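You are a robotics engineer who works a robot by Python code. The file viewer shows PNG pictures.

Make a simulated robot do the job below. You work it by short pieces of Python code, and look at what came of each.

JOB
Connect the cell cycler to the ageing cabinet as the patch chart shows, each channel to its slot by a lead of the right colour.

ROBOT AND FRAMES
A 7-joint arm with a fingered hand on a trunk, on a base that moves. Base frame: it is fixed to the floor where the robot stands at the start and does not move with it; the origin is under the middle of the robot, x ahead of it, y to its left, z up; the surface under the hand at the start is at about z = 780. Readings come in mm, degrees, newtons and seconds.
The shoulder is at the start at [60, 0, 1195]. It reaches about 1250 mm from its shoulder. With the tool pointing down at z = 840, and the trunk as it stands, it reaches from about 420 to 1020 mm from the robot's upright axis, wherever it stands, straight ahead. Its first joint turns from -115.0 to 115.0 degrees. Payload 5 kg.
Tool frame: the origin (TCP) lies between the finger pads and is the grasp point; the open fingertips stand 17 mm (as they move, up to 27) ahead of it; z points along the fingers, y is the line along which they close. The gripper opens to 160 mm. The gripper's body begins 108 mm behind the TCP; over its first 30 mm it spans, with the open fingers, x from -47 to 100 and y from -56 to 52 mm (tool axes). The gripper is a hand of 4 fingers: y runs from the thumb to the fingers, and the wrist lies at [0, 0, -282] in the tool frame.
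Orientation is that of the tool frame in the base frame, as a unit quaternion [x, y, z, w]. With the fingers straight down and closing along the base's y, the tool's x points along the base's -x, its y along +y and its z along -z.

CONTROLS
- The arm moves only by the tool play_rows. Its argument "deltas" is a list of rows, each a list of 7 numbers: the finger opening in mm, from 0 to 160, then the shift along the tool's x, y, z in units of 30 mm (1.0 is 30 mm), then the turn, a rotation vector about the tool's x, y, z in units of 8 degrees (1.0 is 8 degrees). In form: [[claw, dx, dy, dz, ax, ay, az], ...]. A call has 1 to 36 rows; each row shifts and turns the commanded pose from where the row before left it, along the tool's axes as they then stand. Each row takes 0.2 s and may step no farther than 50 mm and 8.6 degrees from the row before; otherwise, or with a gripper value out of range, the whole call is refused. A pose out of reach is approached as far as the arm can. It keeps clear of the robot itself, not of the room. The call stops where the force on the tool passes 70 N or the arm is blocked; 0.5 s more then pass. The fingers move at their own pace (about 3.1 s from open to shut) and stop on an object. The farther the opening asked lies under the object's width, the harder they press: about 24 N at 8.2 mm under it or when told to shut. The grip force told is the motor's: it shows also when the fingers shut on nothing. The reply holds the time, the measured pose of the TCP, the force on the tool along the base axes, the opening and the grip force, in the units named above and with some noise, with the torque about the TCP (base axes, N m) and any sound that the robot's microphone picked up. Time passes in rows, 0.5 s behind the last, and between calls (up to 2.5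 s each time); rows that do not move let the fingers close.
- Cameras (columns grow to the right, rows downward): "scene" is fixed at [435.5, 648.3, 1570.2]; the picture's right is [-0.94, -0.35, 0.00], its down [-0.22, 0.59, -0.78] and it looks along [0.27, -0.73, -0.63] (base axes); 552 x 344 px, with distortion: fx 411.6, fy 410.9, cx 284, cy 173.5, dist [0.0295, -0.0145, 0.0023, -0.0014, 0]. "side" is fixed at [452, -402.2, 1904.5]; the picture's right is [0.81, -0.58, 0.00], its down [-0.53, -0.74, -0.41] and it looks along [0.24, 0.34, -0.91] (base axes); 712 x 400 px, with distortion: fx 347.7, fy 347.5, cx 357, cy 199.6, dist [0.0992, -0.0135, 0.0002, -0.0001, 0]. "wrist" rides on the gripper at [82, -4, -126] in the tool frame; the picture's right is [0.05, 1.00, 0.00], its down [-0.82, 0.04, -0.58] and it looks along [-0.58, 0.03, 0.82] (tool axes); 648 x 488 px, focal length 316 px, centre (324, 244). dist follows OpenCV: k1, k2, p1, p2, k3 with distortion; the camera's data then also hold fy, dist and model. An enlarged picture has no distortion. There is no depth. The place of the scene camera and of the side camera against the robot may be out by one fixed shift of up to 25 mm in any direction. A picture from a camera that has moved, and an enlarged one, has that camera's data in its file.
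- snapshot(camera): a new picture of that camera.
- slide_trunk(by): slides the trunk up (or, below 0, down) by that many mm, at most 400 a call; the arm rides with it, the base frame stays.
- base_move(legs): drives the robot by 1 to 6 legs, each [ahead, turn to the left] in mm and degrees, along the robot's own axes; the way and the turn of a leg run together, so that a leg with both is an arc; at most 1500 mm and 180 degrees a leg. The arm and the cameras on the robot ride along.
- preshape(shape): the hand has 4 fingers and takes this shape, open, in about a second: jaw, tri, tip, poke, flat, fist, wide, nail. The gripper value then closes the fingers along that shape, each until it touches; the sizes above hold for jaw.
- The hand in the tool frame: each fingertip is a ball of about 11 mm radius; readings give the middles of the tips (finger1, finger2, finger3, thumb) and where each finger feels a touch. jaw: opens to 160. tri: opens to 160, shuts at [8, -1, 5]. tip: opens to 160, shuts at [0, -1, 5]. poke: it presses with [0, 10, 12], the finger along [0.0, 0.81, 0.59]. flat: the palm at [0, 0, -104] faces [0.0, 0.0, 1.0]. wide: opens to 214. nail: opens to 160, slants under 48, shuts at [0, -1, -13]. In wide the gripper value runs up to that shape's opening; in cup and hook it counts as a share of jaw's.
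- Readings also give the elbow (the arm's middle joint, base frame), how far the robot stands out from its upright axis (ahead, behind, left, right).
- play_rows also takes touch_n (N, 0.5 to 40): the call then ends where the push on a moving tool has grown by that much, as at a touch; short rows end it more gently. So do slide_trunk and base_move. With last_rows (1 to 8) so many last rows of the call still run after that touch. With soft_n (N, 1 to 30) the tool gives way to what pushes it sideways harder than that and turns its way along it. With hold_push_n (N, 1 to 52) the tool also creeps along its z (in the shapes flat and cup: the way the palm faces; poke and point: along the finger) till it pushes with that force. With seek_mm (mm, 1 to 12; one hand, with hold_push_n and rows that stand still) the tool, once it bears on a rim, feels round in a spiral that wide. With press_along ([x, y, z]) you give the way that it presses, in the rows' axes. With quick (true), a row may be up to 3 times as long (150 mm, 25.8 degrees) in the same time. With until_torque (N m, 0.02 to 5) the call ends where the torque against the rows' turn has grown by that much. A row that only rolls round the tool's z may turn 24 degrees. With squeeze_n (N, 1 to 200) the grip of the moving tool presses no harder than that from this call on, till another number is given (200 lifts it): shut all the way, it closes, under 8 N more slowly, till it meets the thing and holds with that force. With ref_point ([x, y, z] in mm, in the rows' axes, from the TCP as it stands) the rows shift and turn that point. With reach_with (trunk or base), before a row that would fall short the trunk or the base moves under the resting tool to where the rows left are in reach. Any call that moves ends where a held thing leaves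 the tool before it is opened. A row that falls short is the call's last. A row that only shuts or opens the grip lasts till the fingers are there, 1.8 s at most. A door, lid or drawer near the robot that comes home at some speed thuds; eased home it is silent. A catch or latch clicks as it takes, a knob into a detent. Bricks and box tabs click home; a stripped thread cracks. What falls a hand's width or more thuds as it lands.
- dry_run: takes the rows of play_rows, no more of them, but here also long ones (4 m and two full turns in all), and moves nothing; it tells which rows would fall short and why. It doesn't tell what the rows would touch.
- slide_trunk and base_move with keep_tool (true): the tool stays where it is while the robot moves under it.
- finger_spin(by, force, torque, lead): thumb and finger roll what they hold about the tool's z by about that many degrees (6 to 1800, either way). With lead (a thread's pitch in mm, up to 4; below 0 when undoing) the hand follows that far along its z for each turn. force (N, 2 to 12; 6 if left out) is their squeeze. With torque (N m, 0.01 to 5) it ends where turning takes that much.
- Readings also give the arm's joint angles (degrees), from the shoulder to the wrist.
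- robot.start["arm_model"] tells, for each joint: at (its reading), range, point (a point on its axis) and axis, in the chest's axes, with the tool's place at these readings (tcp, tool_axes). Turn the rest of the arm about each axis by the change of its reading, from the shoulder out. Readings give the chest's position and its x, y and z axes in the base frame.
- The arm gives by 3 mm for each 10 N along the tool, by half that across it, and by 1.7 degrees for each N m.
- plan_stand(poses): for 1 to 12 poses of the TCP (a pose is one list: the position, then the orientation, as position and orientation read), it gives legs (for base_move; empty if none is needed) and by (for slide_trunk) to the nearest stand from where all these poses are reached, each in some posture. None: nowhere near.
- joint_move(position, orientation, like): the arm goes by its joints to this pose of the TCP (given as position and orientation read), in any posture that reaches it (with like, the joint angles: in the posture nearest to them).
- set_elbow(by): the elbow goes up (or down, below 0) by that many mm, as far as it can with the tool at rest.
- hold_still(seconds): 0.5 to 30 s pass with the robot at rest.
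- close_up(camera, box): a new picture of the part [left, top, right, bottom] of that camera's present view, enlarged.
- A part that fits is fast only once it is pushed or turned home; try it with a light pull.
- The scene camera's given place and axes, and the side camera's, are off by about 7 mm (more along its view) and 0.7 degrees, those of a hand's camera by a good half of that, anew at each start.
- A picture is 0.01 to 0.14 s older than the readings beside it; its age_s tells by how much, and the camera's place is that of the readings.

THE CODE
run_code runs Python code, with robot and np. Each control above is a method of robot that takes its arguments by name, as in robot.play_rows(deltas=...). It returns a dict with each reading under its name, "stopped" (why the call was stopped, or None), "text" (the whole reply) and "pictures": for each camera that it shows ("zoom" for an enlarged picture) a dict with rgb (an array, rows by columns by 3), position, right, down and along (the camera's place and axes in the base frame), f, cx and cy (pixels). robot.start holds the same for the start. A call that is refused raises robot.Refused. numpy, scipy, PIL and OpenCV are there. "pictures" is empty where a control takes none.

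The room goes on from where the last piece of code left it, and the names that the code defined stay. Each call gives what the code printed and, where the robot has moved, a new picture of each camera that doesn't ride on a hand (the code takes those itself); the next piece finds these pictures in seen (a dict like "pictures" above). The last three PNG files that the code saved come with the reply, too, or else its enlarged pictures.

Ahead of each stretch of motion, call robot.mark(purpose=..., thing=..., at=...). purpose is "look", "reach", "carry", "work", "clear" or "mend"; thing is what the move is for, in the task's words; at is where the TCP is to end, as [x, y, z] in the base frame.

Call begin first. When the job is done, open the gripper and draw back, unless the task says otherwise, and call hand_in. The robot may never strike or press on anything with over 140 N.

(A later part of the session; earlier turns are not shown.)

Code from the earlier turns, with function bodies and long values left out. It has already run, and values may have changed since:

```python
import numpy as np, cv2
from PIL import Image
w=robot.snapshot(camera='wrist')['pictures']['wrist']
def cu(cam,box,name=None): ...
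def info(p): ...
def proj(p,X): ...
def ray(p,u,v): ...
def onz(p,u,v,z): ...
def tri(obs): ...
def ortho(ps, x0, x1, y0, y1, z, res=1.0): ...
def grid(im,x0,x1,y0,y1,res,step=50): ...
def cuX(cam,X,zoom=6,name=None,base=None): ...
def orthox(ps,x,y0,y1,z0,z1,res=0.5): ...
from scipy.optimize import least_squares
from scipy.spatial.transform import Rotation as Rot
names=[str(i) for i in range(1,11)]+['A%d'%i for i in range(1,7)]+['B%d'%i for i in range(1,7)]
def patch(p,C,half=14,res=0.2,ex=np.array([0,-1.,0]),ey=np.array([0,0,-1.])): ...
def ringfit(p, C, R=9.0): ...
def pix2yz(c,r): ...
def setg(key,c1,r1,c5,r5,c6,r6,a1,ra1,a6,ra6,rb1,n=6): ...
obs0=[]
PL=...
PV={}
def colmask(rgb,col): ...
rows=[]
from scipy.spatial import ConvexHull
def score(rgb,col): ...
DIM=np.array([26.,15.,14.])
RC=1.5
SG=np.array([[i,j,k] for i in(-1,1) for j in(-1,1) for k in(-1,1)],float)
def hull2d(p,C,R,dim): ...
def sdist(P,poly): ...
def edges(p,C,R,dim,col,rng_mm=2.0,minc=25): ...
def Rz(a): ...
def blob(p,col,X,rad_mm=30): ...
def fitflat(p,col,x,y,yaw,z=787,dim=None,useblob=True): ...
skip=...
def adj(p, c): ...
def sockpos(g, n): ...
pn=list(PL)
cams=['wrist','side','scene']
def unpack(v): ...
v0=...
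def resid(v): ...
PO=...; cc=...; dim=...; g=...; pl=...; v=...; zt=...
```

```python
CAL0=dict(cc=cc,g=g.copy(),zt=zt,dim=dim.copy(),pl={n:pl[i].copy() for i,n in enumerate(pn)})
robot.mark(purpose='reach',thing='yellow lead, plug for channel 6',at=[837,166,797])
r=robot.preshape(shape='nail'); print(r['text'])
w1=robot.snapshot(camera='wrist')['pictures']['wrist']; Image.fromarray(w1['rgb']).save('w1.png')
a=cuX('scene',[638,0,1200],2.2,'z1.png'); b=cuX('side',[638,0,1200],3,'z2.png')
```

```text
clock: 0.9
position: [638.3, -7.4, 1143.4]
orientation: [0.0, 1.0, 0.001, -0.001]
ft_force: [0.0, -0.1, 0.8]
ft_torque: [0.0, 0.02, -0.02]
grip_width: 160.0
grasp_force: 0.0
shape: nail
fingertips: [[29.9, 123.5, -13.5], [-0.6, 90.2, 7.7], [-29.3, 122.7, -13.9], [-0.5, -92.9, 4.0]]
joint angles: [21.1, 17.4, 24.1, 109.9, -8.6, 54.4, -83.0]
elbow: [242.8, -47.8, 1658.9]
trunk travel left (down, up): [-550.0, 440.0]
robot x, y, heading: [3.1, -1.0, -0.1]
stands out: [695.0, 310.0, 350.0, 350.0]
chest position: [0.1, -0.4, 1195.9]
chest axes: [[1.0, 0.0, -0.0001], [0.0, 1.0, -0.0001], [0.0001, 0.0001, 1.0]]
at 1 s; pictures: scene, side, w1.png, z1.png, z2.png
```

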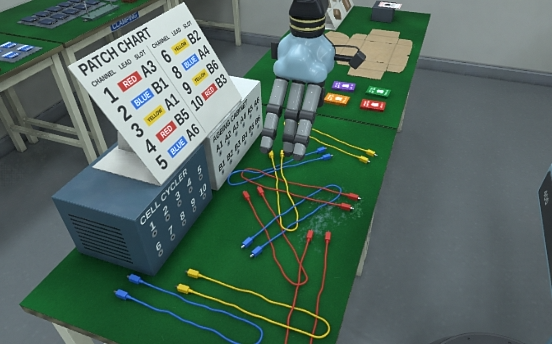

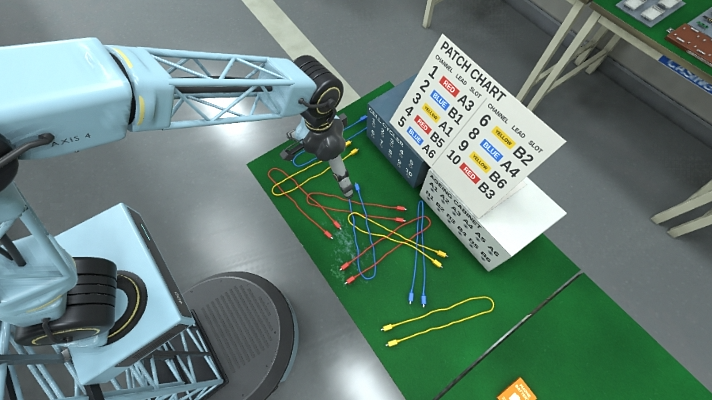

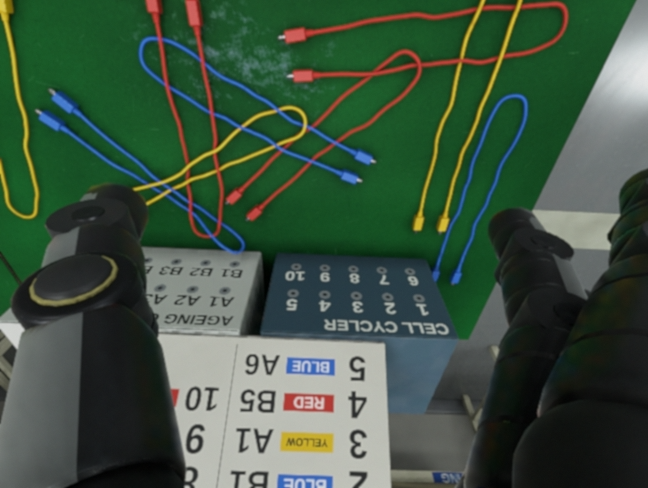

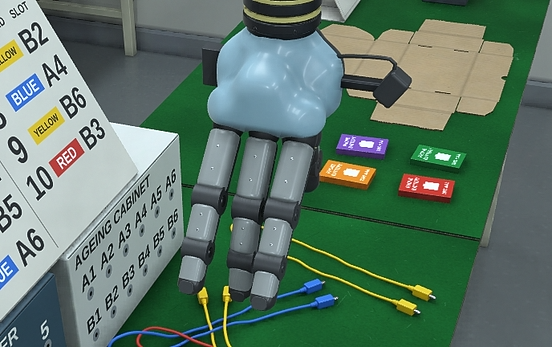

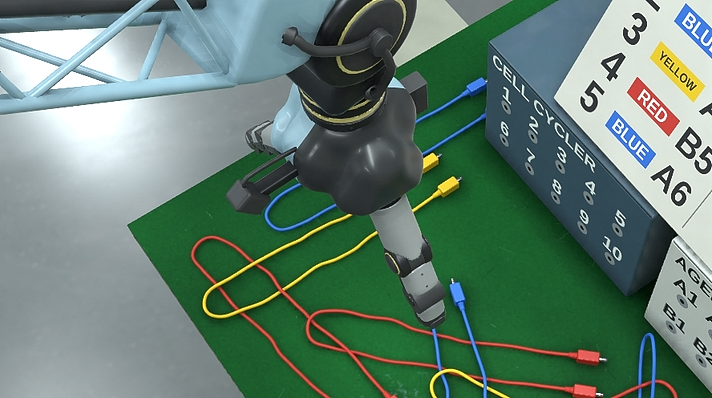

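```python
def pose(r): return np.array(r['position'],float),Rot.from_quat(r['orientation']).as_matrix()
P,R=pose(r)
T=[P+R@np.array(t) for t in r['fingertips']]
a=cuX('wrist',T[1],4,base=w1); b=cuX('wrist',T[3],4,base=w1)
Image.fromarray(np.hstack([np.clip((x['rgb']/255.)**0.5*255,0,255).astype(np.uint8) for x in (b,a)])).save('z1.png')
c=cuX('scene',T[1]+[0,0,10],6,'z2.png'); d=cuX('side',T[3]+[0,0,10],6,'z3.png')
```

```text
at 1 s; pictures: z1.png, z2.png, z3.png
```

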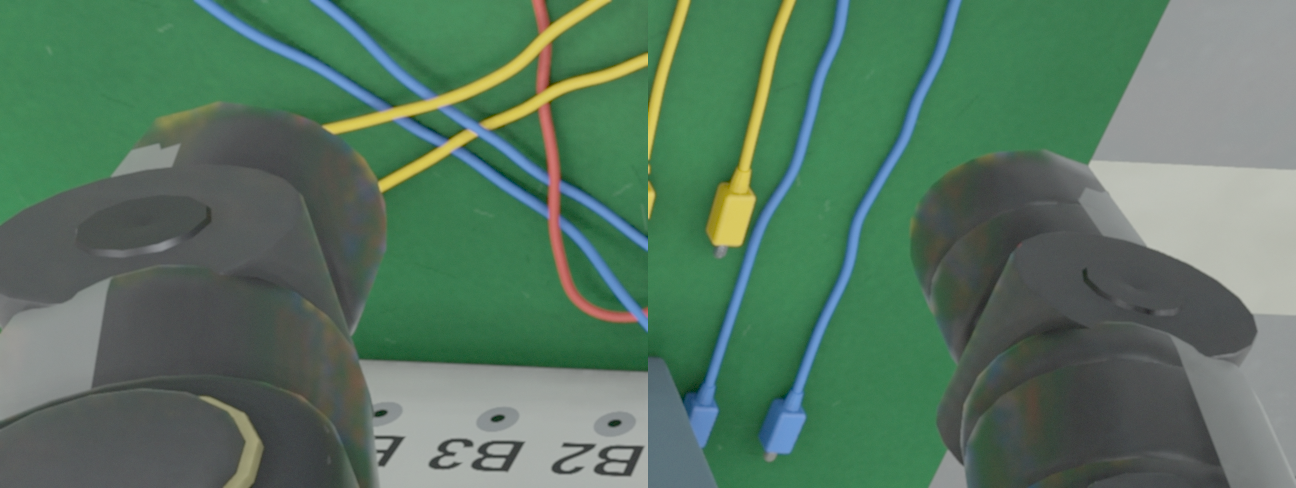

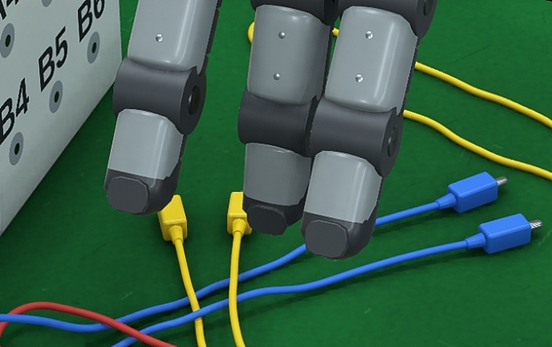

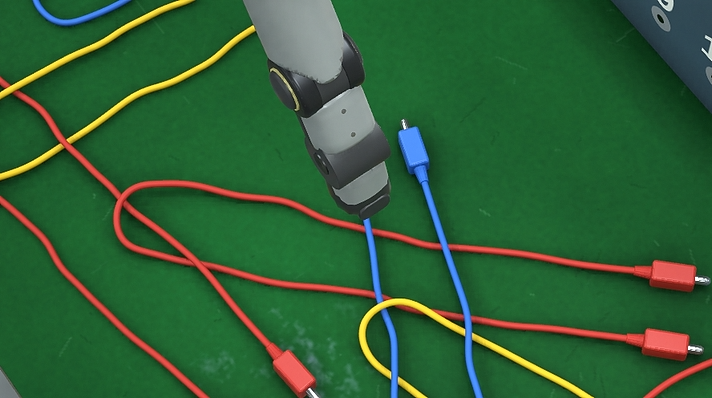

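```python
from scipy.interpolate import CubicSpline, PchipInterpolator
R0=np.diag([-1.,1,-1])
def Ry(a): return Rot.from_euler('y',a,degrees=True).as_matrix()
def Rx(a): return Rot.from_euler('x',a,degrees=True).as_matrix()
def ori(yaw,tilt,roll=0): return Rz(yaw)@Rx(roll)@Ry(-tilt)@R0
def ypr(R):
    a=Rot.from_matrix(R@R0.T).as_euler('ZXY',degrees=True); return np.array([a[0],-a[2],a[1]])
S={'r':r,'claw':160.,'yaw':0.}
LOG=[]
def cur():
    P,R=pose(S['r']); a=ypr(R); a[0]+=360*round((S['yaw']-a[0])/360); return P,R,a
def show(r):
    P,R=pose(r); print('t',r['clock'],'P',P,'ypr',ypr(R),'F',r['ft_force'],'M',r['ft_torque'],'w',r['grip_width'],'g',r['grasp_force'],'stop',r['stopped'])
def upd(r,quiet=False):
    S['r']=r; LOG.append({k:v for k,v in r.items() if k!='pictures'}); S['yaw']=cur()[2][0]
    if not quiet: show(r)
    return r
def torows(poses,claws,start=None):
    P,R=pose(S['r']) if start is None else start; rows=[]
    for (p,Rn),c in zip(poses,claws):
        d=R.T@(p-P)/30; wv=np.degrees(Rot.from_matrix(R.T@Rn).as_rotvec())/8
        rows.append([float(c)]+[float(x) for x in d]+[float(x) for x in wv]); P,R=p,Rn
    return rows
def path(wps,vmax=42,wmax=8.0,ease=True):
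    # wps: [x,y,z,yaw,tilt,roll]; smooth curve through them, eased at both ends
    P,R,a=cur(); K=np.array([list(P)+list(a)]+[list(w) for w in wps],float)
    d=np.maximum(np.linalg.norm(np.diff(K[:,:3],axis=0),axis=1)/vmax,np.linalg.norm(np.diff(K[:,3:],axis=0),axis=1)/wmax)
    s=np.concatenate([[0],np.cumsum(np.maximum(d,1e-3)**0.7)]); sp=PchipInterpolator(s,K)
    Q=sp(np.linspace(0,s[-1],800))
    c=np.concatenate([[0],np.cumsum(np.maximum(np.linalg.norm(np.diff(Q[:,:3],axis=0),axis=1)/vmax,np.linalg.norm(np.diff(Q[:,3:],axis=0),axis=1)/wmax))])
    L=c[-1]; n=max(int(np.ceil(L)),1)
    while True:
        i=np.arange(n); wt=np.minimum(1,np.minimum((i+1)/2.5,(n-i)/3.0)) if ease else np.ones(n)
        if wt.sum()>=L: break
        n+=1
    u=np.cumsum(wt)/wt.sum()*L
    Qs=np.stack([np.interp(u,c,Q[:,j]) for j in range(6)],1)
    return [(q[:3],ori(*q[3:])) for q in Qs]
def go(wps,claw=None,vmax=42,wmax=8.0,dry=False,claws=None,quiet=False,ease=True,**kw):
    ps=path(wps,vmax,wmax,ease); claw=S['claw'] if claw is None else claw
    cl=[claw]*len(ps) if claws is None else [claws(i,len(ps),ps[i][0]) for i in range(len(ps))]
    rows=torows(ps,cl)
    if dry: return robot.dry_run(deltas=rows[:36])['text'],len(rows)
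    for i in range(0,len(rows),36):
        r=robot.play_rows(deltas=rows[i:i+36],**kw); S['claw']=cl[min(i+35,len(cl)-1)]
        S['yaw']=wps[-1][3] if (i+36>=len(rows) and not r['stopped']) else S['yaw']
        upd(r,quiet)
        if r['stopped']: break
    return r
def wsnap(name=None):
    rr=robot.snapshot(camera='wrist'); p=rr['pictures']['wrist']; p['tool']=pose(rr) if 'position' in rr else pose(S['r'])
    if name: Image.fromarray(p['rgb']).save(name)
    return p
print(go([[800,166,880,0,28,0]],claw=26,dry=True))
r=go([[800,166,880,0,28,0]],claw=26,vmax=28); print(r['text'])
w2=wsnap('w2.png'); print(info(w2))
```

```text
('every row is in reach\nfingertips at the last pose, as now bent (base frame): [[768.0, 288.0, 879.0], [804.0, 255.0, 875.0], [820.0, 288.0, 907.0], [802.0, 72.0, 877.0]]', 11)
t 4.4 P [802.  165.3 881.3] ypr [ 0.08 28.13 -0.14] F [0.2, 0.5, 0.2] M [0.04, 0.0, 0.05] w 26.3 g 0.0 stop None
clock: 4.4
position: [802.0, 165.3, 881.3]
orientation: [-0.001, 0.97, -0.001, 0.243]
ft_force: [0.2, 0.5, 0.2]
ft_torque: [0.04, 0.0, 0.05]
grip_width: 26.3
grasp_force: 0.0
shape: nail
fingertips: [[30.1, 124.6, -14.7], [-0.7, 23.4, -10.9], [-30.8, 124.5, -15.6], [0.1, -26.1, -13.5]]
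joint angles: [-24.5, 45.4, -11.9, 108.0, -30.9, 0.3, -41.1]
elbow: [413.2, 153.0, 1516.0]
joints allow a turn about the tool's z of: [360.0, -260.0]
trunk travel left (down, up): [-550.0, 440.0]
robot x, y, heading: [3.1, -1.0, -0.1]
stands out: [839.0, 310.0, 350.0, 350.0]
chest position: [0.2, -0.7, 1195.9]
chest axes: [[1.0, 0.0, -0.0002], [0.0, 1.0, 0.0002], [0.0002, -0.0002, 1.0]]
{'position': array([671.1, 160.5, 954.5]), 'right': array([-0.05,  1.  , -0.03]), 'down': array([0.45, 0.05, 0.89]), 'along': array([ 0.89,  0.03, -0.45]), 'f': 315.6, 'cx': 324.0, 'cy': 244.0, 'age_s': 0.025, 'tool': (array([802. , 165.3, 881.3]), array([[-0.88, -0.  ,  0.47],
       [-0.  ,  1.  , -0.  ],
       [-0.47, -0.  , -0.88]]))}
at 4 s; pictures: scene, side, w2.png
```

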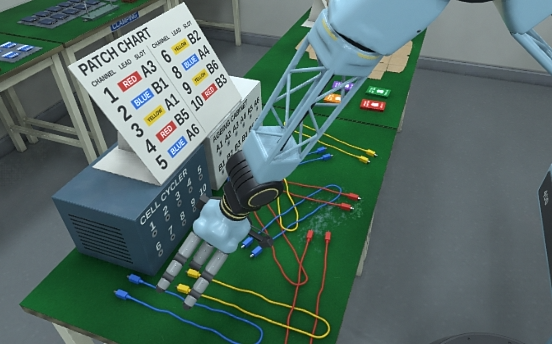

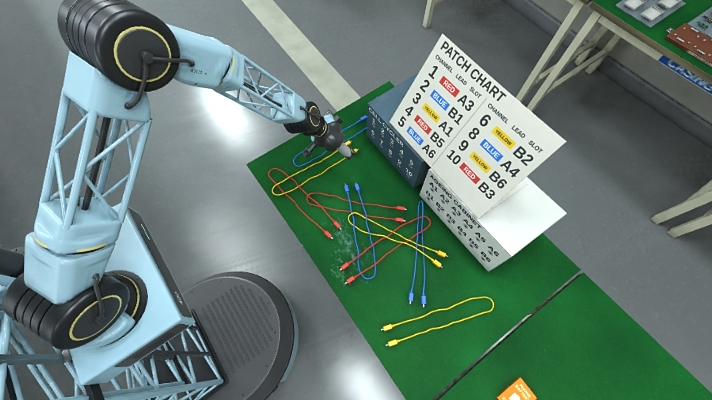

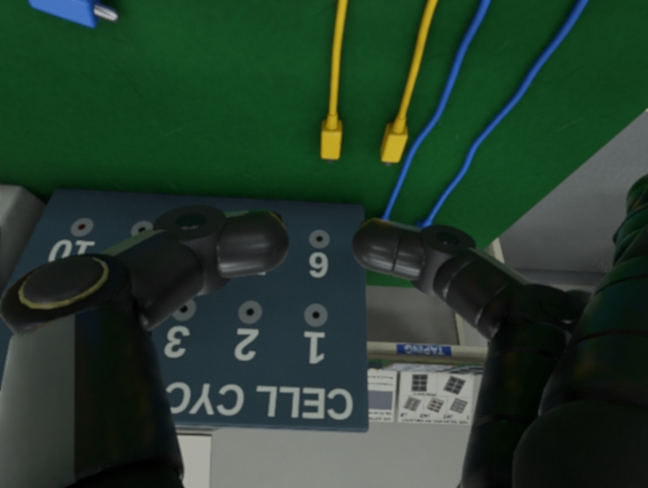

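```python
def wz(X,zoom,base,name=None):
    p=cuX('wrist',X,zoom,name,base=base); p['tool']=base['tool']; return p
def gam(im,g=0.55): return np.clip((im/255.)**g*255,0,255).astype(np.uint8)
P,R=pose(S['r'])
a=wz(P+R@[0,0,-12],2.2,w2); Image.fromarray(gam(a['rgb'])).save('z1.png')
W2=[a,wz([837,188,795],4,w2,'z2.png'),wz([921,20,860],2.5,w2)]
b=cuX('scene',P+[0,50,20],4,'z3.png')
```

```text
at 4 s; pictures: z1.png, z2.png, z3.png
```

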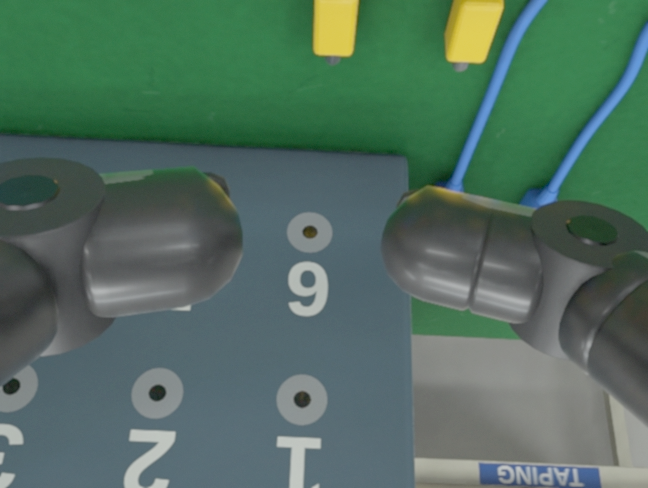

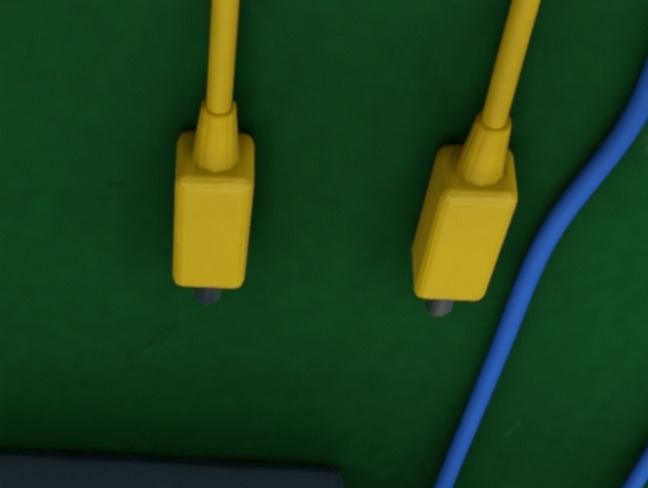

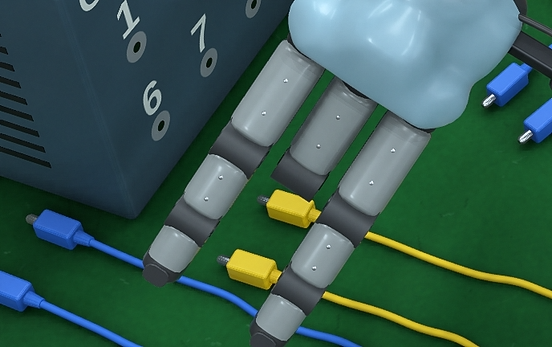

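```python
# wrist camera nominal mount from the given data
def camA(p):
    A=np.stack([p['right'],p['down'],p['along']],1); U,_,Vt=np.linalg.svd(A); return U@Vt
for p,(P,R) in ((w,pose(robot.start)),(w2,w2['tool'])):
    print(R.T@(p['position']-P)); print(np.round(R.T@camA(p),4).tolist())
def sockobs(p,cam,cc,g,ns=names,tol=0.15):
    out=[]; q=adj(p,cc[cam])
    for n in ns:
        C=sockpos(g,n)
        if (C-q['position'])@q['along']<30: continue
        r_=ringfit(q,C)
        if r_ is not None and r_[2]<tol and abs(r_[1]-9)<0.6 and np.linalg.norm(r_[0]-C)<6:
            out.append((cam,n,p,proj(q,r_[0]))); print(n,r_[0]-C,round(r_[1],2),round(r_[2],2))
    return out
o2=[]
for p in W2+[w2]: o2+=sockobs(p,'wrist',cc,g)
for n in ('Y1a','Y1b'):
    print(n,fitflat(adj(W2[1],cc['wrist']),'Y',*CAL0['pl'][n],z=zt+dim[2]/2,dim=dim)[::2],CAL0['pl'][n])
SD1=[cuX('side',X,6) for X in ([620,130,790],[720,-30,790],[660,-170,790],[830,-200,790])]
B=(500,940,-330,280)
Image.fromarray(grid(ortho([adj(p,cc['side']) for p in SD1],*B,793,0.4),*B,0.4)).save('o1.png')
```

```text
[  82.15   -5.1  -126.74]
[[0.0518, -0.8133, -0.5795], [0.9987, 0.0422, 0.0301], [-0.0, -0.5803, 0.8144]]
[  80.94   -4.79 -126.26]
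[[0.0524, -0.815, -0.5771], [0.9986, 0.0443, 0.028], [0.0028, -0.5778, 0.8162]]
Y1a (array([829.74, 209.34,   4.03]), np.float64(0.23927962753423365)) [837.05 209.18   0.94]
Y1b (array([829.58, 167.36,   1.25]), np.float64(0.3215544767900945)) [837.57 165.58   0.97]
at 4 s; pictures: o1.png
```

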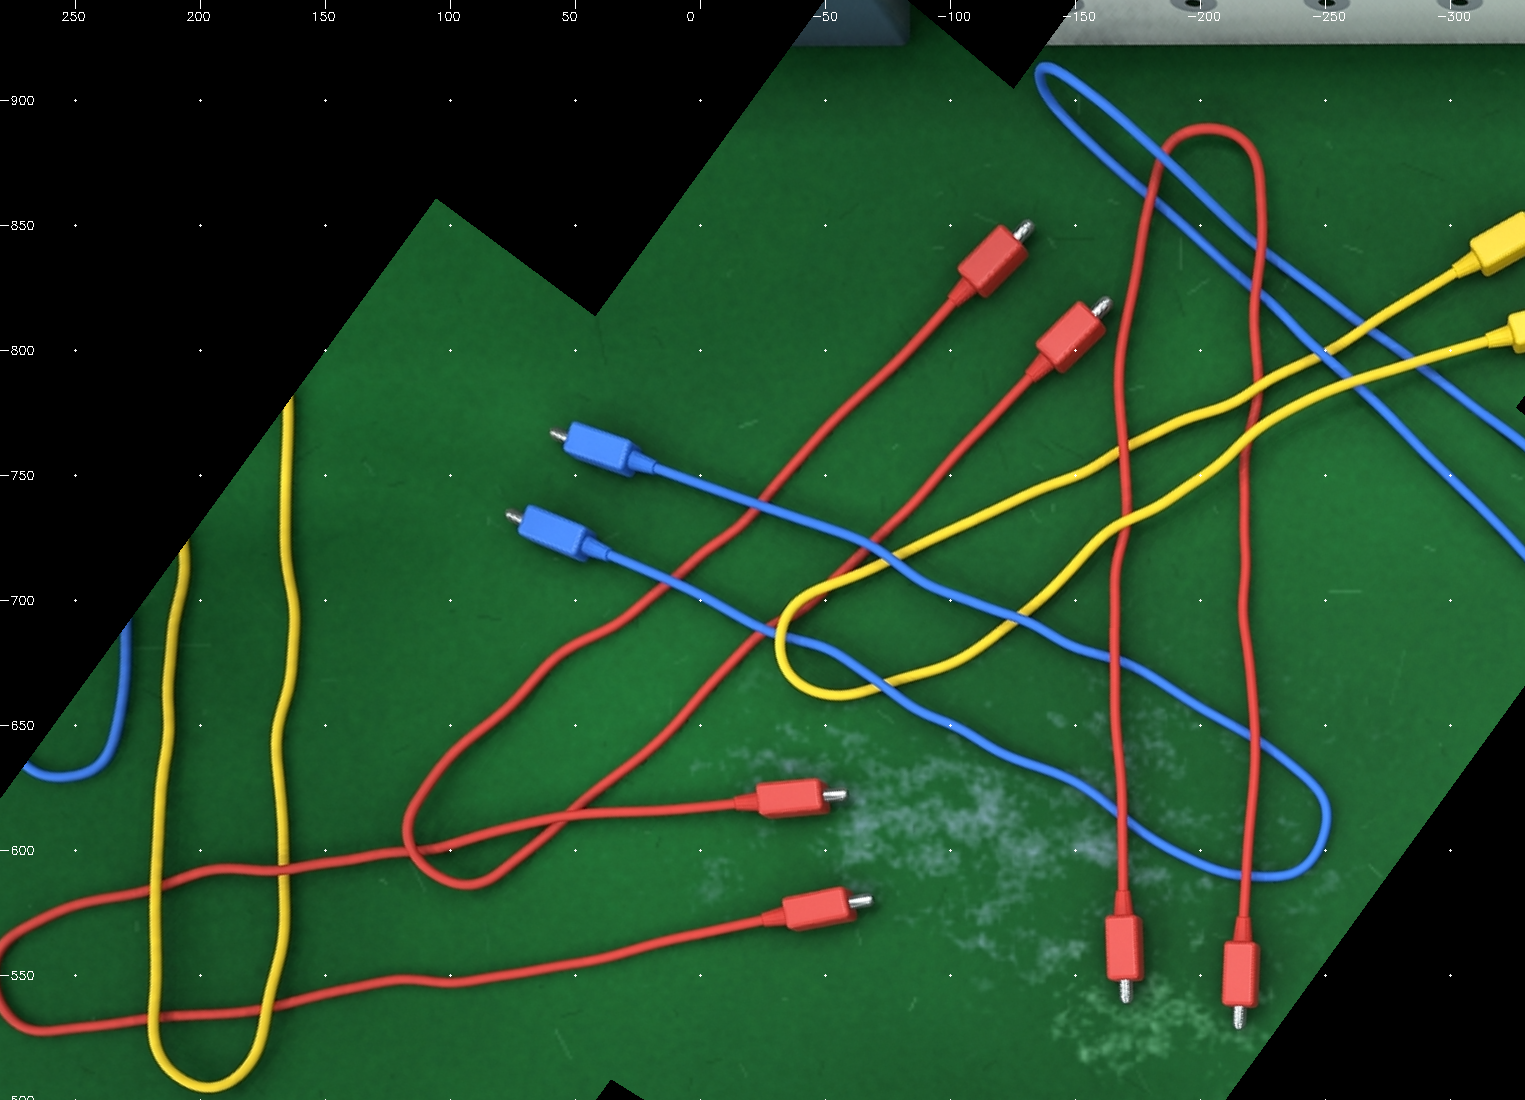

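```python
rr=robot.snapshot(camera='wrist'); print(rr.keys()); print(rr['text']); print(info(rr['pictures']['wrist']))
def findring(q,C,search=12):
    im,ok=patch(q,C,half=search+12,res=0.4); gI=im.astype(np.float32).mean(-1)
    a=np.arange(-12,12.01,0.4); rad=np.hypot(*np.meshgrid(a,a)); best=None
    for bg in (0.55,1.55):
        T=np.where(rad<2.9,0.15,np.where(rad<9,1.0,bg)).astype(np.float32)
        m=cv2.matchTemplate(gI,T,cv2.TM_CCOEFF_NORMED); _,mx,_,loc=cv2.minMaxLoc(m)
        if best is None or mx>best[0]: best=(mx,loc)
    mx,loc=best
    return np.array(C)+[0,-(loc[0]*0.4-search),-(loc[1]*0.4-search)],mx
def sockobs(p,cam,cc,g,ns=names,tol=0.15,search=12,verb=True):
    out=[]; q=adj(p,cc[cam]); h,w_=p['rgb'].shape[:2]
    for n in ns:
        C=sockpos(g,n)
        if (C-q['position'])@q['along']<30: continue
        u,v_=proj(q,C)
        if not(0<u<w_ and 0<v_<h): continue
        C2,mx=findring(q,C,search)
        if mx<0.75: continue
        r_=ringfit(q,C2)
        if r_ is not None and r_[2]<tol and abs(r_[1]-9)<0.6:
            out.append((cam,n,p,proj(q,r_[0])))
            if verb: print(n,r_[0]-C,round(r_[1],2),round(r_[2],2),round(mx,2))
    return out
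o2=[]
for p in W2: o2+=sockobs(p,'wrist',cc,g)
```

```text
dict_keys(['stopped', 'text', 'taken', 'pictures'])
taken
{'position': array([671.1, 160.5, 954.5]), 'right': array([-0.05,  1.  , -0.03]), 'down': array([0.45, 0.05, 0.89]), 'along': array([ 0.89,  0.03, -0.45]), 'f': 315.6, 'cx': 324.0, 'cy': 244.0, 'age_s': 0.025}
1 [ 0.    2.02 -6.56] 9.08 0.02 0.96
2 [ 0.    1.79 -6.53] 9.07 0.02 0.96
6 [ 0.    1.98 -6.93] 9.09 0.02 0.96
2 [ 0.    1.81 -6.54] 9.06 0.02 0.96
10 [ 0.    1.17 -6.77] 9.02 0.04 0.96
at 4 s; pictures: none, as the robot has not moved
```

```python
SO=list(obs0)+o2           # socket observations (cam,name,pic,uv)
PO2=[(n,cam,p,E) for n,cam,p,q,E in PO]
for n in ('Y1a','Y1b'):
    r_=fitflat(adj(W2[1],cc['wrist']),'Y',*CAL0['pl'][n],z=zt+dim[2]/2,dim=dim); PO2.append((n,'wrist',W2[1],r_[1]))
def vid(p): return tuple(np.round(p['position'],1))
def runBA(SO,PO2,cal,extra=None,iters=2,nfev=12):
    from scipy.sparse import lil_matrix
    views=sorted({vid(o[2]) for o in SO if o[0]=='wrist'}|{vid(o[2]) for o in PO2 if o[1]=='wrist'})
    pn=sorted({o[0] for o in PO2}); nv=len(views)
    v=np.concatenate([cal['cc'][c] for c in cams]+[cal['g'],[cal['zt']],cal['dim'],cal.get('sh',np.zeros(3))]+[cal['pl'][n] for n in pn]+[np.zeros(6*nv)])
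    def unp(v): return {c:v[6*i:6*i+6] for i,c in enumerate(cams)},v[18:28],v[28],v[29:32],v[32:35],v[35:35+3*len(pn)].reshape(-1,3),v[35+3*len(pn):].reshape(-1,6)
    def cam_of(p,cam,cc,vw,cache):
        k=(cam,vid(p))
        if k not in cache:
            q=adj(p,cc[cam]+(vw[views.index(vid(p))] if cam=='wrist' else 0)); cache[k]={a:q[a] for a in('position','right','down','along')}
        q=dict(p); q.update(cache[k]); return q
    def resid(v):
        cc,g,zt,dim,sh,pl,vw=unp(v); r=[]; cache={}
        for c in cams:
            A=camA(robot.start['pictures'][c])
            if c=='wrist': r+=[cc[c][:3]/2.5,cc[c][3:]/0.25]
            else: r+=[(cc[c][:3]-A.T@sh)/[4,4,6],cc[c][3:]/0.45]
        r+=[sh/12,[(zt-780)/10,g[9]/0.3],(vw/[.4,.4,.4,.06,.06,.06]).ravel()]
        if extra: r+=[extra(cc,g,zt,dim)]
        for key,n,p,uv in SO: r+=[(proj(cam_of(p,key,cc,vw,cache),sockpos(g,n))-uv)/0.4]
        for n,cam,p,E in PO2:
            x,y,yaw=pl[pn.index(n)]
            poly,rr=hull2d(cam_of(p,cam,cc,vw,cache),np.array([x,y,zt+dim[2]/2]),Rz(yaw),dim); d=(sdist(E,poly)-rr)/2.0; r+=[d/(1+d*d)**0.25]
        return np.concatenate([np.asarray(x,float) for x in r])
    for it in range(iters):
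        f=least_squares(resid,v,max_nfev=nfev,x_scale='jac'); v=f.x
        cc,g,zt,dim,sh,pl,vw=unp(v)
        if it<iters-1:
            cache={}
            PO2[:]=[(n,cam,p,edges(cam_of(p,cam,cc,vw,cache),np.array([*pl[pn.index(n)][:2],zt+dim[2]/2]),Rz(pl[pn.index(n)][2]),dim,n[0],1.5)) for n,cam,p,E in PO2]
    sd=np.sqrt(np.diag(np.linalg.pinv(f.jac.T@f.jac)))
    print('cost',f.cost,'\ncc',cc,'\ng',g,'zt',zt,'dim',dim,'\nsd wrist',sd[:6],'sd g',sd[18:28],'sd zt',sd[28],'\nviews',vw)
    pld=dict(cal['pl']); pld.update({n:pl[i].copy() for i,n in enumerate(pn)})
    return dict(cc=cc,g=g,zt=zt,dim=dim,sh=sh,pl=pld)
CAL=runBA(SO,PO2,CAL0); print(CAL['pl'])
```

```text
cost 83.79579754668337 
cc {'wrist': array([ 0.08,  0.4 ,  7.22, -0.14, -0.03, -0.33]), 'side': array([  1.34,  10.08, -22.36,  -0.24,  -0.13,   0.36]), 'scene': array([  8.15,  -9.16, -10.58,  -0.71,  -0.48,   0.29])} 
g [ 927.27  164.16  890.95    0.31   51.93   67.93  928.82 -154.36    0.29    0.25] zt 781.4725840582925 dim [26.31 13.58 12.65] 
sd wrist [2.45 1.8  1.44 0.08 0.09 0.09] sd g [1.31 2.54 1.77 0.12 0.14 0.2  1.43 2.65 0.12 0.14] sd zt 1.978304443700783 
views [[ 0.02 -0.33  0.12  0.02 -0.   -0.02]
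 [-0.02  0.34  0.06 -0.02  0.    0.01]]
{'Bl1a': array([963.74, 271.59,  -2.08]), 'Bl1b': array([962.45, 227.61,  -2.31]), 'Y1a': array([842.89, 211.98,   1.56]), 'Y1b': array([843.46, 167.93,   1.11]), 'R1a': array([624.  , -38.5 , -84.86]), 'R1b': array([579.45, -49.26, -79.17]), 'R2a': array([ 840.37, -118.75,  -45.07]), 'R2b': array([ 809.83, -150.14,  -45.98]), 'Bl2a': array([764.45,  38.14,  71.38]), 'Bl2b': array([730.56,  56.26,  68.36]), 'Y2a': array([ 850., -328.,  -62.]), 'Y2b': array([ 816., -342.,  -78.]), 'R3a': array([ 563.84, -172.16,  180.97]), 'R3b': array([ 553.38, -219.08,  176.93]), 'Bl3a': array([ 703.24, -402.31, -129.23]), 'Bl3b': array([ 676.65, -372.77, -136.35]), 'Y3a': array([ 562.72, -399.91,  161.75]), 'Y3b': array([ 548.86, -441.66,  161.92])}
at 4 s; pictures: none, as the robot has not moved
```

```python
robot.mark(purpose='reach',thing='yellow lead, plug for channel 6',at=[834,168,797])
r=upd(robot.preshape(shape='tip')); print(r['fingertips'])
r=go([[822,168,845,2,34,2.5]],claw=26,vmax=4.5,wmax=2); print(r['text'])
w3=wsnap('w3.png')
P,R=pose(S['r'])
a=wz(P+R@[0,0,0],2.2,w3); Image.fromarray(gam(a['rgb'])).save('z1.png')
```

```text
t 5.3 P [801.7 165.8 881.3] ypr [ 0.19 28.13 -0.17] F [-0.8, -0.3, -0.2] M [-0.02, 0.01, 0.01] w 158.8 g 0.0 stop None
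[[30.1, 124.6, -14.7], [0.1, 88.3, 6.0], [-30.8, 124.5, -15.6], [-0.2, -87.4, 5.5]]
t 8.2 P [822.1 166.6 843.7] ypr [ 1.79 33.9   2.33] F [-0.2, 0.3, 0.6] M [0.0, 0.0, 0.0] w 28.0 g 0.0 stop None
clock: 8.2
position: [822.1, 166.6, 843.7]
orientation: [-0.009, 0.956, 0.024, 0.291]
ft_force: [-0.2, 0.3, 0.6]
ft_torque: [0.0, 0.0, 0.0]
grip_width: 28.0
grasp_force: 0.0
shape: tip
fingertips: [[29.7, 124.2, -13.2], [0.2, 19.5, 4.4], [-29.5, 124.6, -13.6], [-0.6, -28.4, 4.0]]
joint angles: [-29.0, 51.3, -18.8, 108.0, -27.7, -12.3, -40.8]
elbow: [428.4, 187.4, 1474.2]
joints allow a turn about the tool's z of: [360.0, -210.0]
trunk travel left (down, up): [-550.0, 440.0]
robot x, y, heading: [3.1, -1.0, -0.1]
stands out: [853.0, 310.0, 350.0, 350.0]
chest position: [0.2, -0.3, 1195.9]
chest axes: [[1.0, 0.0, -0.0002], [0.0, 1.0, -0.0002], [0.0002, 0.0002, 1.0]]
at 8 s; pictures: scene, side, w3.png, z1.png
```

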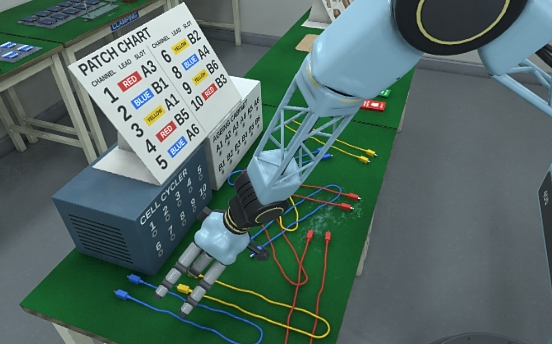

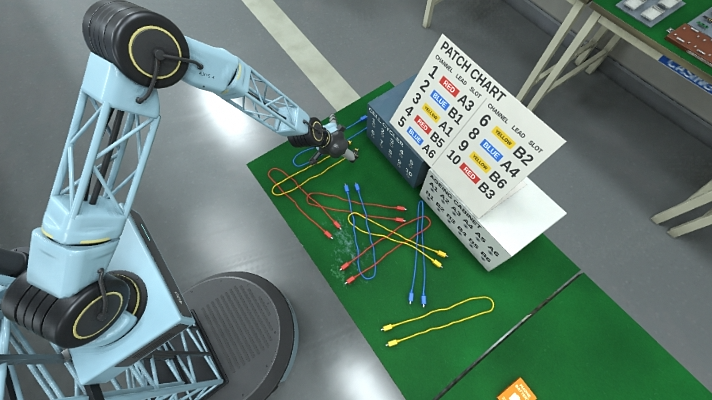

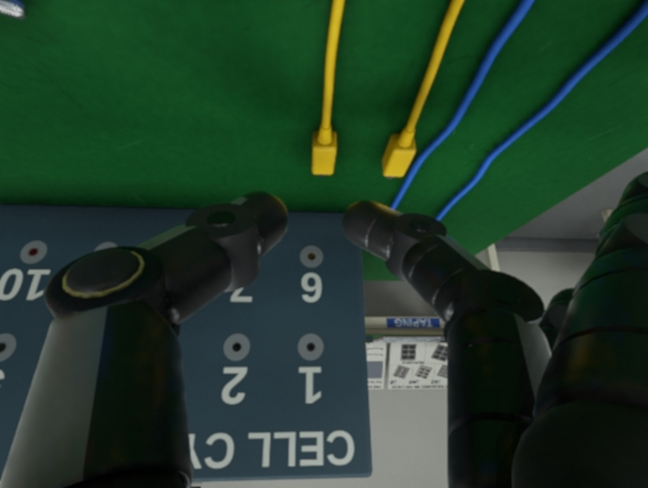

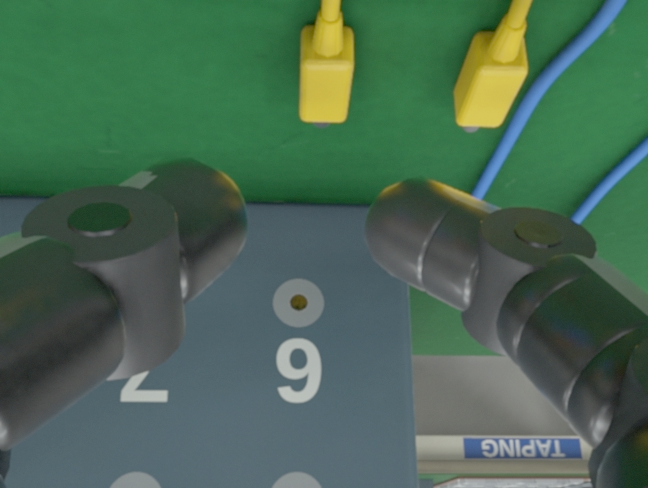

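```python
r=upd(robot.hold_still(seconds=0.5)); print(r['fingertips'])
w3=wsnap(); P,R=pose(r); print(R.T@(w3['position']-P), np.round(R.T@camA(w3),4).tolist())
W3=[wz(P+R@[0,0,0],3,w3),wz([843,190,788],3.5,w3),wz([927,140,891],3,w3),wz([927,-20,855],2.5,w3)]
cc,g,zt,dim=CAL['cc'],CAL['g'],CAL['zt'],CAL['dim']
for p in W3: SO+=sockobs(p,'wrist',cc,g)
for n in ('Y1a','Y1b'):
    r_=fitflat(adj(W3[1],cc['wrist']),'Y',*CAL['pl'][n],z=zt+dim[2]/2,dim=dim); PO2.append((n,'wrist',W3[1],r_[1])); print(n,r_[0],CAL['pl'][n])
def drawballs(p,r,im=None,rad=11):
    im=gam(p['rgb']).copy() if im is None else im; P,R=pose(r); q=adj(p,CAL['cc']['wrist']) if 'tool' in p else p
    for t in r['fingertips']:
        X=P+R@np.array(t); d=X-q['position']; D=np.linalg.norm(d); d/=D; e1=np.cross(d,[0,0,1.]); e1/=np.linalg.norm(e1); e2=np.cross(d,e1)
        a=np.linspace(0,2*np.pi,60); uv=proj(q,X+rad*(np.cos(a)[:,None]*e1+np.sin(a)[:,None]*e2))
        for u in uv:
            if abs(u).max()<5000: cv2.circle(im,tuple(np.round(u).astype(int).tolist()),1,(255,0,255),-1)
    return im
CAL=runBA(SO,PO2,CAL,extra=lambda cc,g,zt,dim:[(g[4]-52)/0.15,(g[5]-68)/0.2])
Image.fromarray(cv2.resize(drawballs(W3[0],r),None,fx=2,fy=2)).save('z1.png'); print(CAL['pl']['Y1b'])
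```

```text
t 8.7 P [821.9 166.6 843.7] ypr [ 1.79 33.9   2.33] F [-0.4, -0.4, 0.5] M [0.01, -0.01, -0.04] w 25.9 g 0.0 stop None
[[29.4, 122.1, -11.4], [0.3, 24.0, 6.4], [-30.7, 122.8, -12.4], [-0.3, -25.6, 3.7]]
[  81.07   -3.5  -127.95] [[0.0485, -0.8184, -0.5727], [0.9988, 0.0398, 0.0277], [0.0001, -0.5733, 0.8193]]
6 [ 0.    0.6  -0.79] 9.12 0.01 0.95
1 [ 0.    0.42 -0.72] 9.1 0.02 0.96
2 [ 0.    0.4  -0.85] 9.09 0.01 0.96
2 [ 0.    0.4  -0.87] 9.1 0.01 0.97
10 [ 0.    0.5  -1.34] 9.06 0.05 0.96
Y1a [842.02 212.51   2.05] [842.89 211.98   1.56]
Y1b [842.44 168.6    1.68] [843.46 167.93   1.11]
cost 90.57879671952446 
cc {'wrist': array([ 0.39,  0.74,  7.35, -0.13,  0.02, -0.42]), 'side': array([  2.13,   9.67, -22.84,  -0.24,  -0.17,   0.27]), 'scene': array([  8.68,  -8.88, -11.45,  -0.71,  -0.55,   0.23])} 
g [ 927.62  165.13  890.74    0.39   51.97   68.    929.66 -153.65    0.38    0.24] zt 781.1359915229538 dim [26.33 13.54 12.71] 
sd wrist [2.4  1.37 1.16 0.08 0.09 0.07] sd g [1.08 2.46 1.3  0.1  0.08 0.12 1.17 2.52 0.1  0.14] sd zt 1.4112077044361557 
views [[-0.05 -0.32  0.12  0.01 -0.01 -0.  ]
 [ 0.23  0.13  0.11 -0.    0.03  0.05]
 [-0.17  0.21 -0.03 -0.01 -0.02 -0.08]]
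[843.74 168.78   1.36]
at 9 s; pictures: scene, side, z1.png
```

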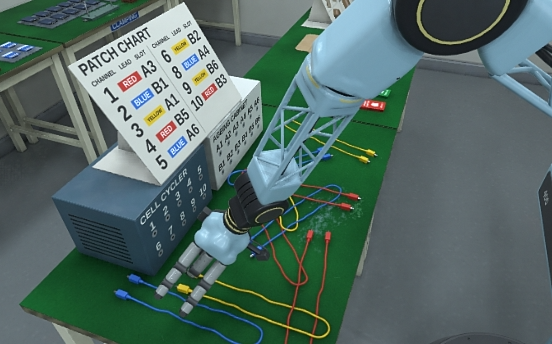

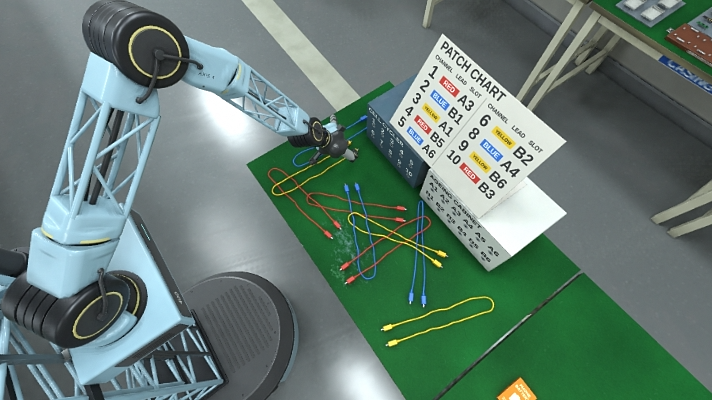

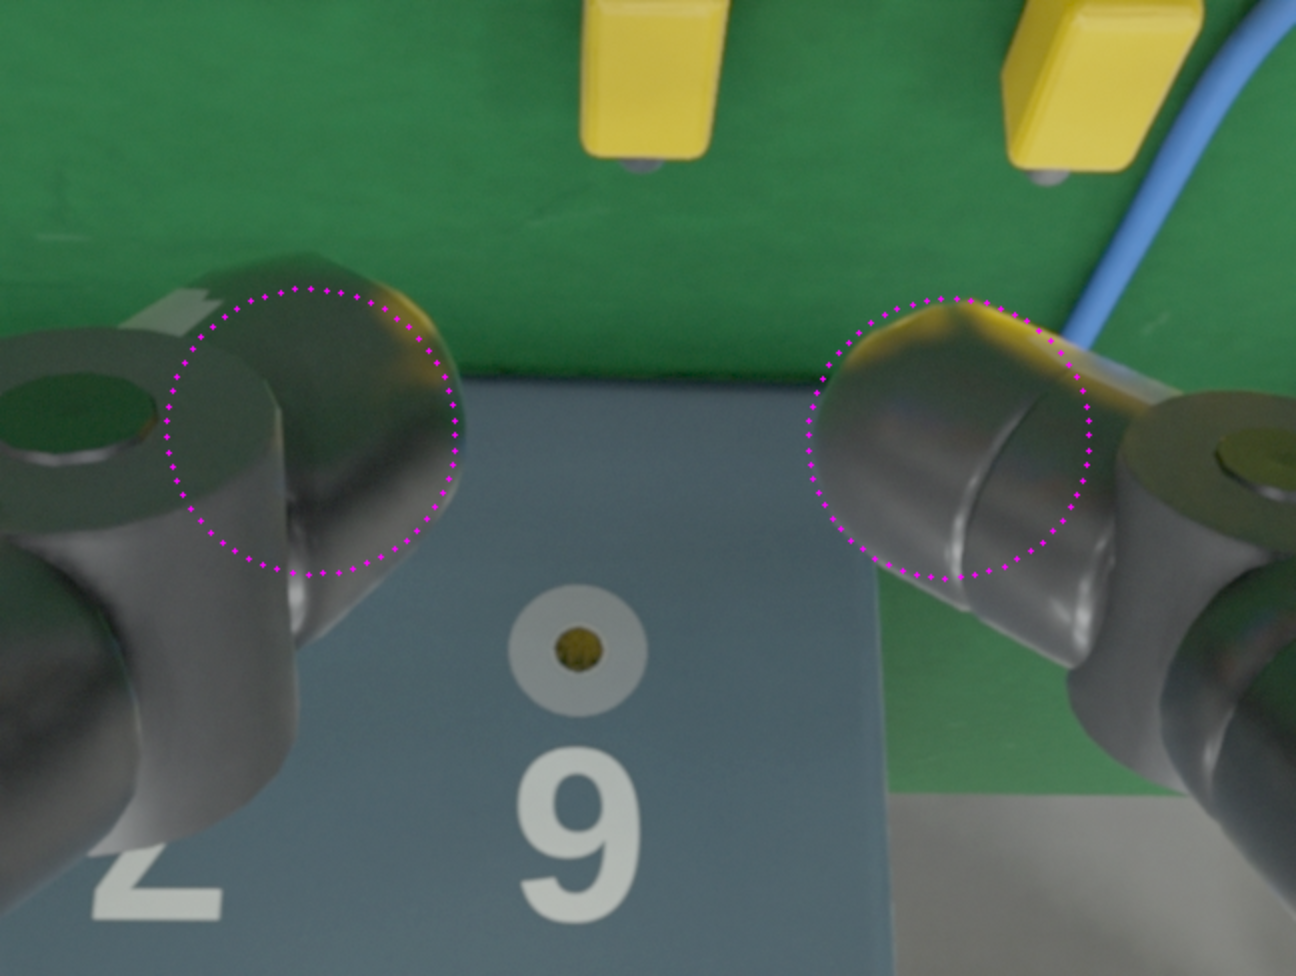

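```python
MOUNT=[]
def addmount(p,r):
    P,R=pose(r); MOUNT.append((R.T@(p['position']-P),R.T@camA(p)))
for p,PR in ((w,pose(robot.start)),(w2,w2['tool']),(w3,pose(S['r']))):
    MOUNT.append((PR[1].T@(p['position']-PR[0]),PR[1].T@camA(p)))
def mount():
    return np.mean([m[0] for m in MOUNT],0),Rot.from_matrix([m[1] for m in MOUNT]).mean().as_matrix()
def toolcam(p):
    t,M=mount(); R=camA(p)@M.T; return p['position']-R@t,R
def WC(p): return adj(p,CAL['cc']['wrist'])
PINCH=np.array([0,0,5.]); TILT,ROLL,PSI,BACK=38.,3.,3.5,6.0
def grasp_pose(x,y,yaw,tilt=TILT,roll=ROLL,psi=PSI,back=BACK,op=21):
    R=ori(yaw+psi,tilt,roll); c=np.array([x,y,0.])-back*Rz(yaw)[:,0]
    P=c-R@PINCH; P[2]=CAL['zt']+12.7-(R@[0,-12.7-op/2,3.7])[2]
    return P,np.array([yaw+psi,tilt,roll])
q=fitflat(WC(W3[1]),'Y',*CAL['pl']['Y1b'],z=CAL['zt']+CAL['dim'][2]/2,dim=CAL['dim'])[0]; print(q)
Pc,Rc=toolcam(w3); P,R=pose(S['r']); print('cam-tool',Pc,ypr(Rc),'read',P,ypr(R))
Pg,ag=grasp_pose(*q); print(Pg,ag)
off=P-Pc
robot.mark(purpose='reach',thing='yellow lead, plug for channel 6',at=[float(x) for x in Pg])
r=go([[*(Pg+off+[-1,0,22]),*ag],[*(Pg+off+[0,0,5]),*ag]],claw=21,vmax=12,wmax=2)
w4=wsnap(); addmount(w4,r); print(toolcam(w4)[0],ypr(toolcam(w4)[1]),r['fingertips'])
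P,R=pose(r); a=wz(P+R@[0,0,8],3,w4); Image.fromarray(cv2.resize(drawballs(a,r),None,fx=1.5,fy=1.5)).save('z1.png')
```

```text
[843.4  169.07   1.55]
cam-tool [821.32 167.42 844.08] [ 1.7  33.62  2.44] read [821.9 166.6 843.7] [ 1.79 33.9   2.33]
[834.35 168.43 797.96] [ 5.05 38.    3.  ]
t 10.7 P [833.2 168.9 803.9] ypr [ 4.89 37.88  3.29] F [-0.1, 0.0, 0.0] M [0.01, -0.01, 0.0] w 20.3 g 0.0 stop None
[833.2  170.01 804.  ] [ 4.99 37.87  3.29] [[30.8, 124.8, -13.9], [0.6, 20.3, 5.3], [-30.1, 124.9, -13.6], [0.8, -22.7, 3.8]]
at 11 s; pictures: scene, side, z1.png
```

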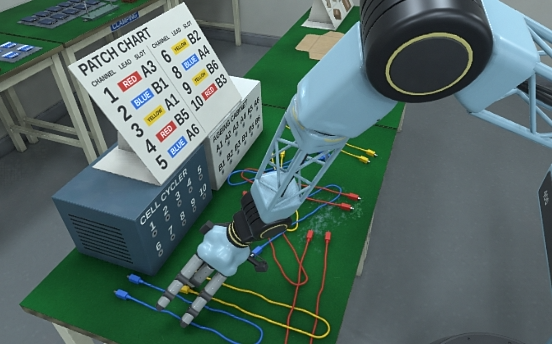

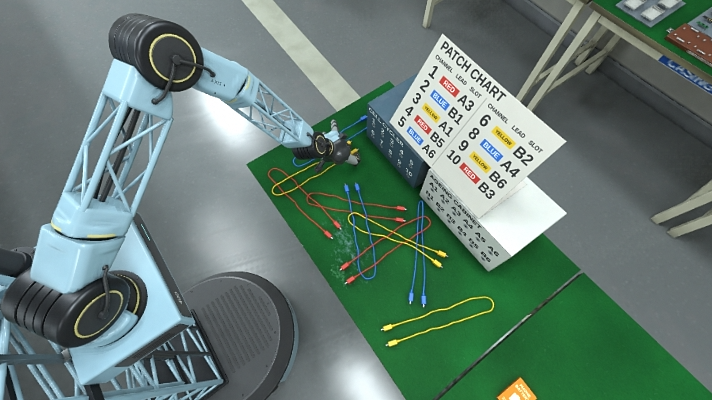

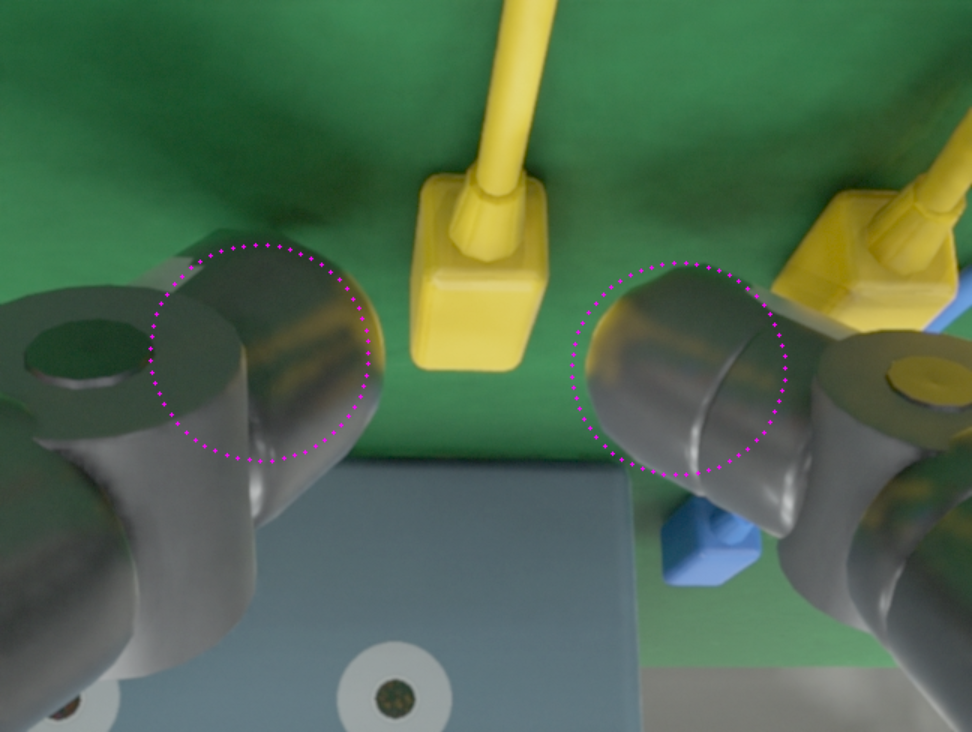

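```python
def rel(dP,n,claw=None,da=None,tail=0,quiet=False,**kw):
    # straight base-frame shift (and small yaw/tilt/roll change) in n rows
    P,R,a=cur(); da=np.zeros(3) if da is None else np.array(da,float); claw=S['claw'] if claw is None else claw
    ps=[(P+np.array(dP,float)*(i+1)/n,ori(*(a+da*(i+1)/n))) for i in range(n)]; ps+=[ps[-1]]*tail
    r=robot.play_rows(deltas=torows(ps,[claw]*len(ps),(P,ori(*a))),**kw); S['claw']=claw
    return upd(r,quiet)
r=rel([1.5,-1.8,-10],7,touch_n=2.0); print(r['text'])
w5=wsnap(); print(toolcam(w5)[0],ypr(toolcam(w5)[1]))
P,R=pose(r); a=wz(P+R@[0,0,8],3,w5); Image.fromarray(cv2.resize(drawballs(a,r),None,fx=1.5,fy=1.5)).save('z1.png')
b=cuX('scene',P,6,'z2.png')
```

```text
t 12.0 P [835.  168.  800.6] ypr [ 5.   37.88  3.26] F [1.0, 0.3, 1.3] M [-0.02, -0.04, 0.02] w 20.7 g 0.0 stop stopped in row 4: the force on the tool changed by as much as was asked; the commanded pose now lies on the row's line, as far along as the tool got
clock: 12.0
position: [835.0, 168.0, 800.6]
orientation: [-0.032, 0.945, 0.041, 0.323]
ft_force: [1.0, 0.3, 1.3]
ft_torque: [-0.02, -0.04, 0.02]
grip_width: 20.7
grasp_force: 0.0
shape: tip
fingertips: [[30.8, 124.8, -13.9], [0.6, 20.3, 5.3], [-30.1, 124.9, -13.6], [0.8, -22.7, 3.8]]
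touch: [-, -, -, [8.1, -26.0, 19.4]]
joint angles: [-30.7, 57.8, -22.3, 106.7, -24.6, -22.4, -42.9]
elbow: [450.8, 213.2, 1426.0]
joints allow a turn about the tool's z of: [360.0, -190.0]
trunk travel left (down, up): [-550.0, 440.0]
robot x, y, heading: [3.1, -1.0, -0.1]
stands out: [860.0, 310.0, 350.0, 350.0]
chest position: [0.1, -0.2, 1195.9]
chest axes: [[1.0, 0.0001, -0.0001], [-0.0001, 1.0, -0.0002], [0.0001, 0.0002, 1.0]]
stopped in row 4: the force on the tool changed by as much as was asked; the commanded pose now lies on the row's line, as far along as the tool got
[835.05 167.9  801.59] [ 4.97 38.02  3.25]
at 12 s; pictures: scene, side, z1.png, z2.png
```

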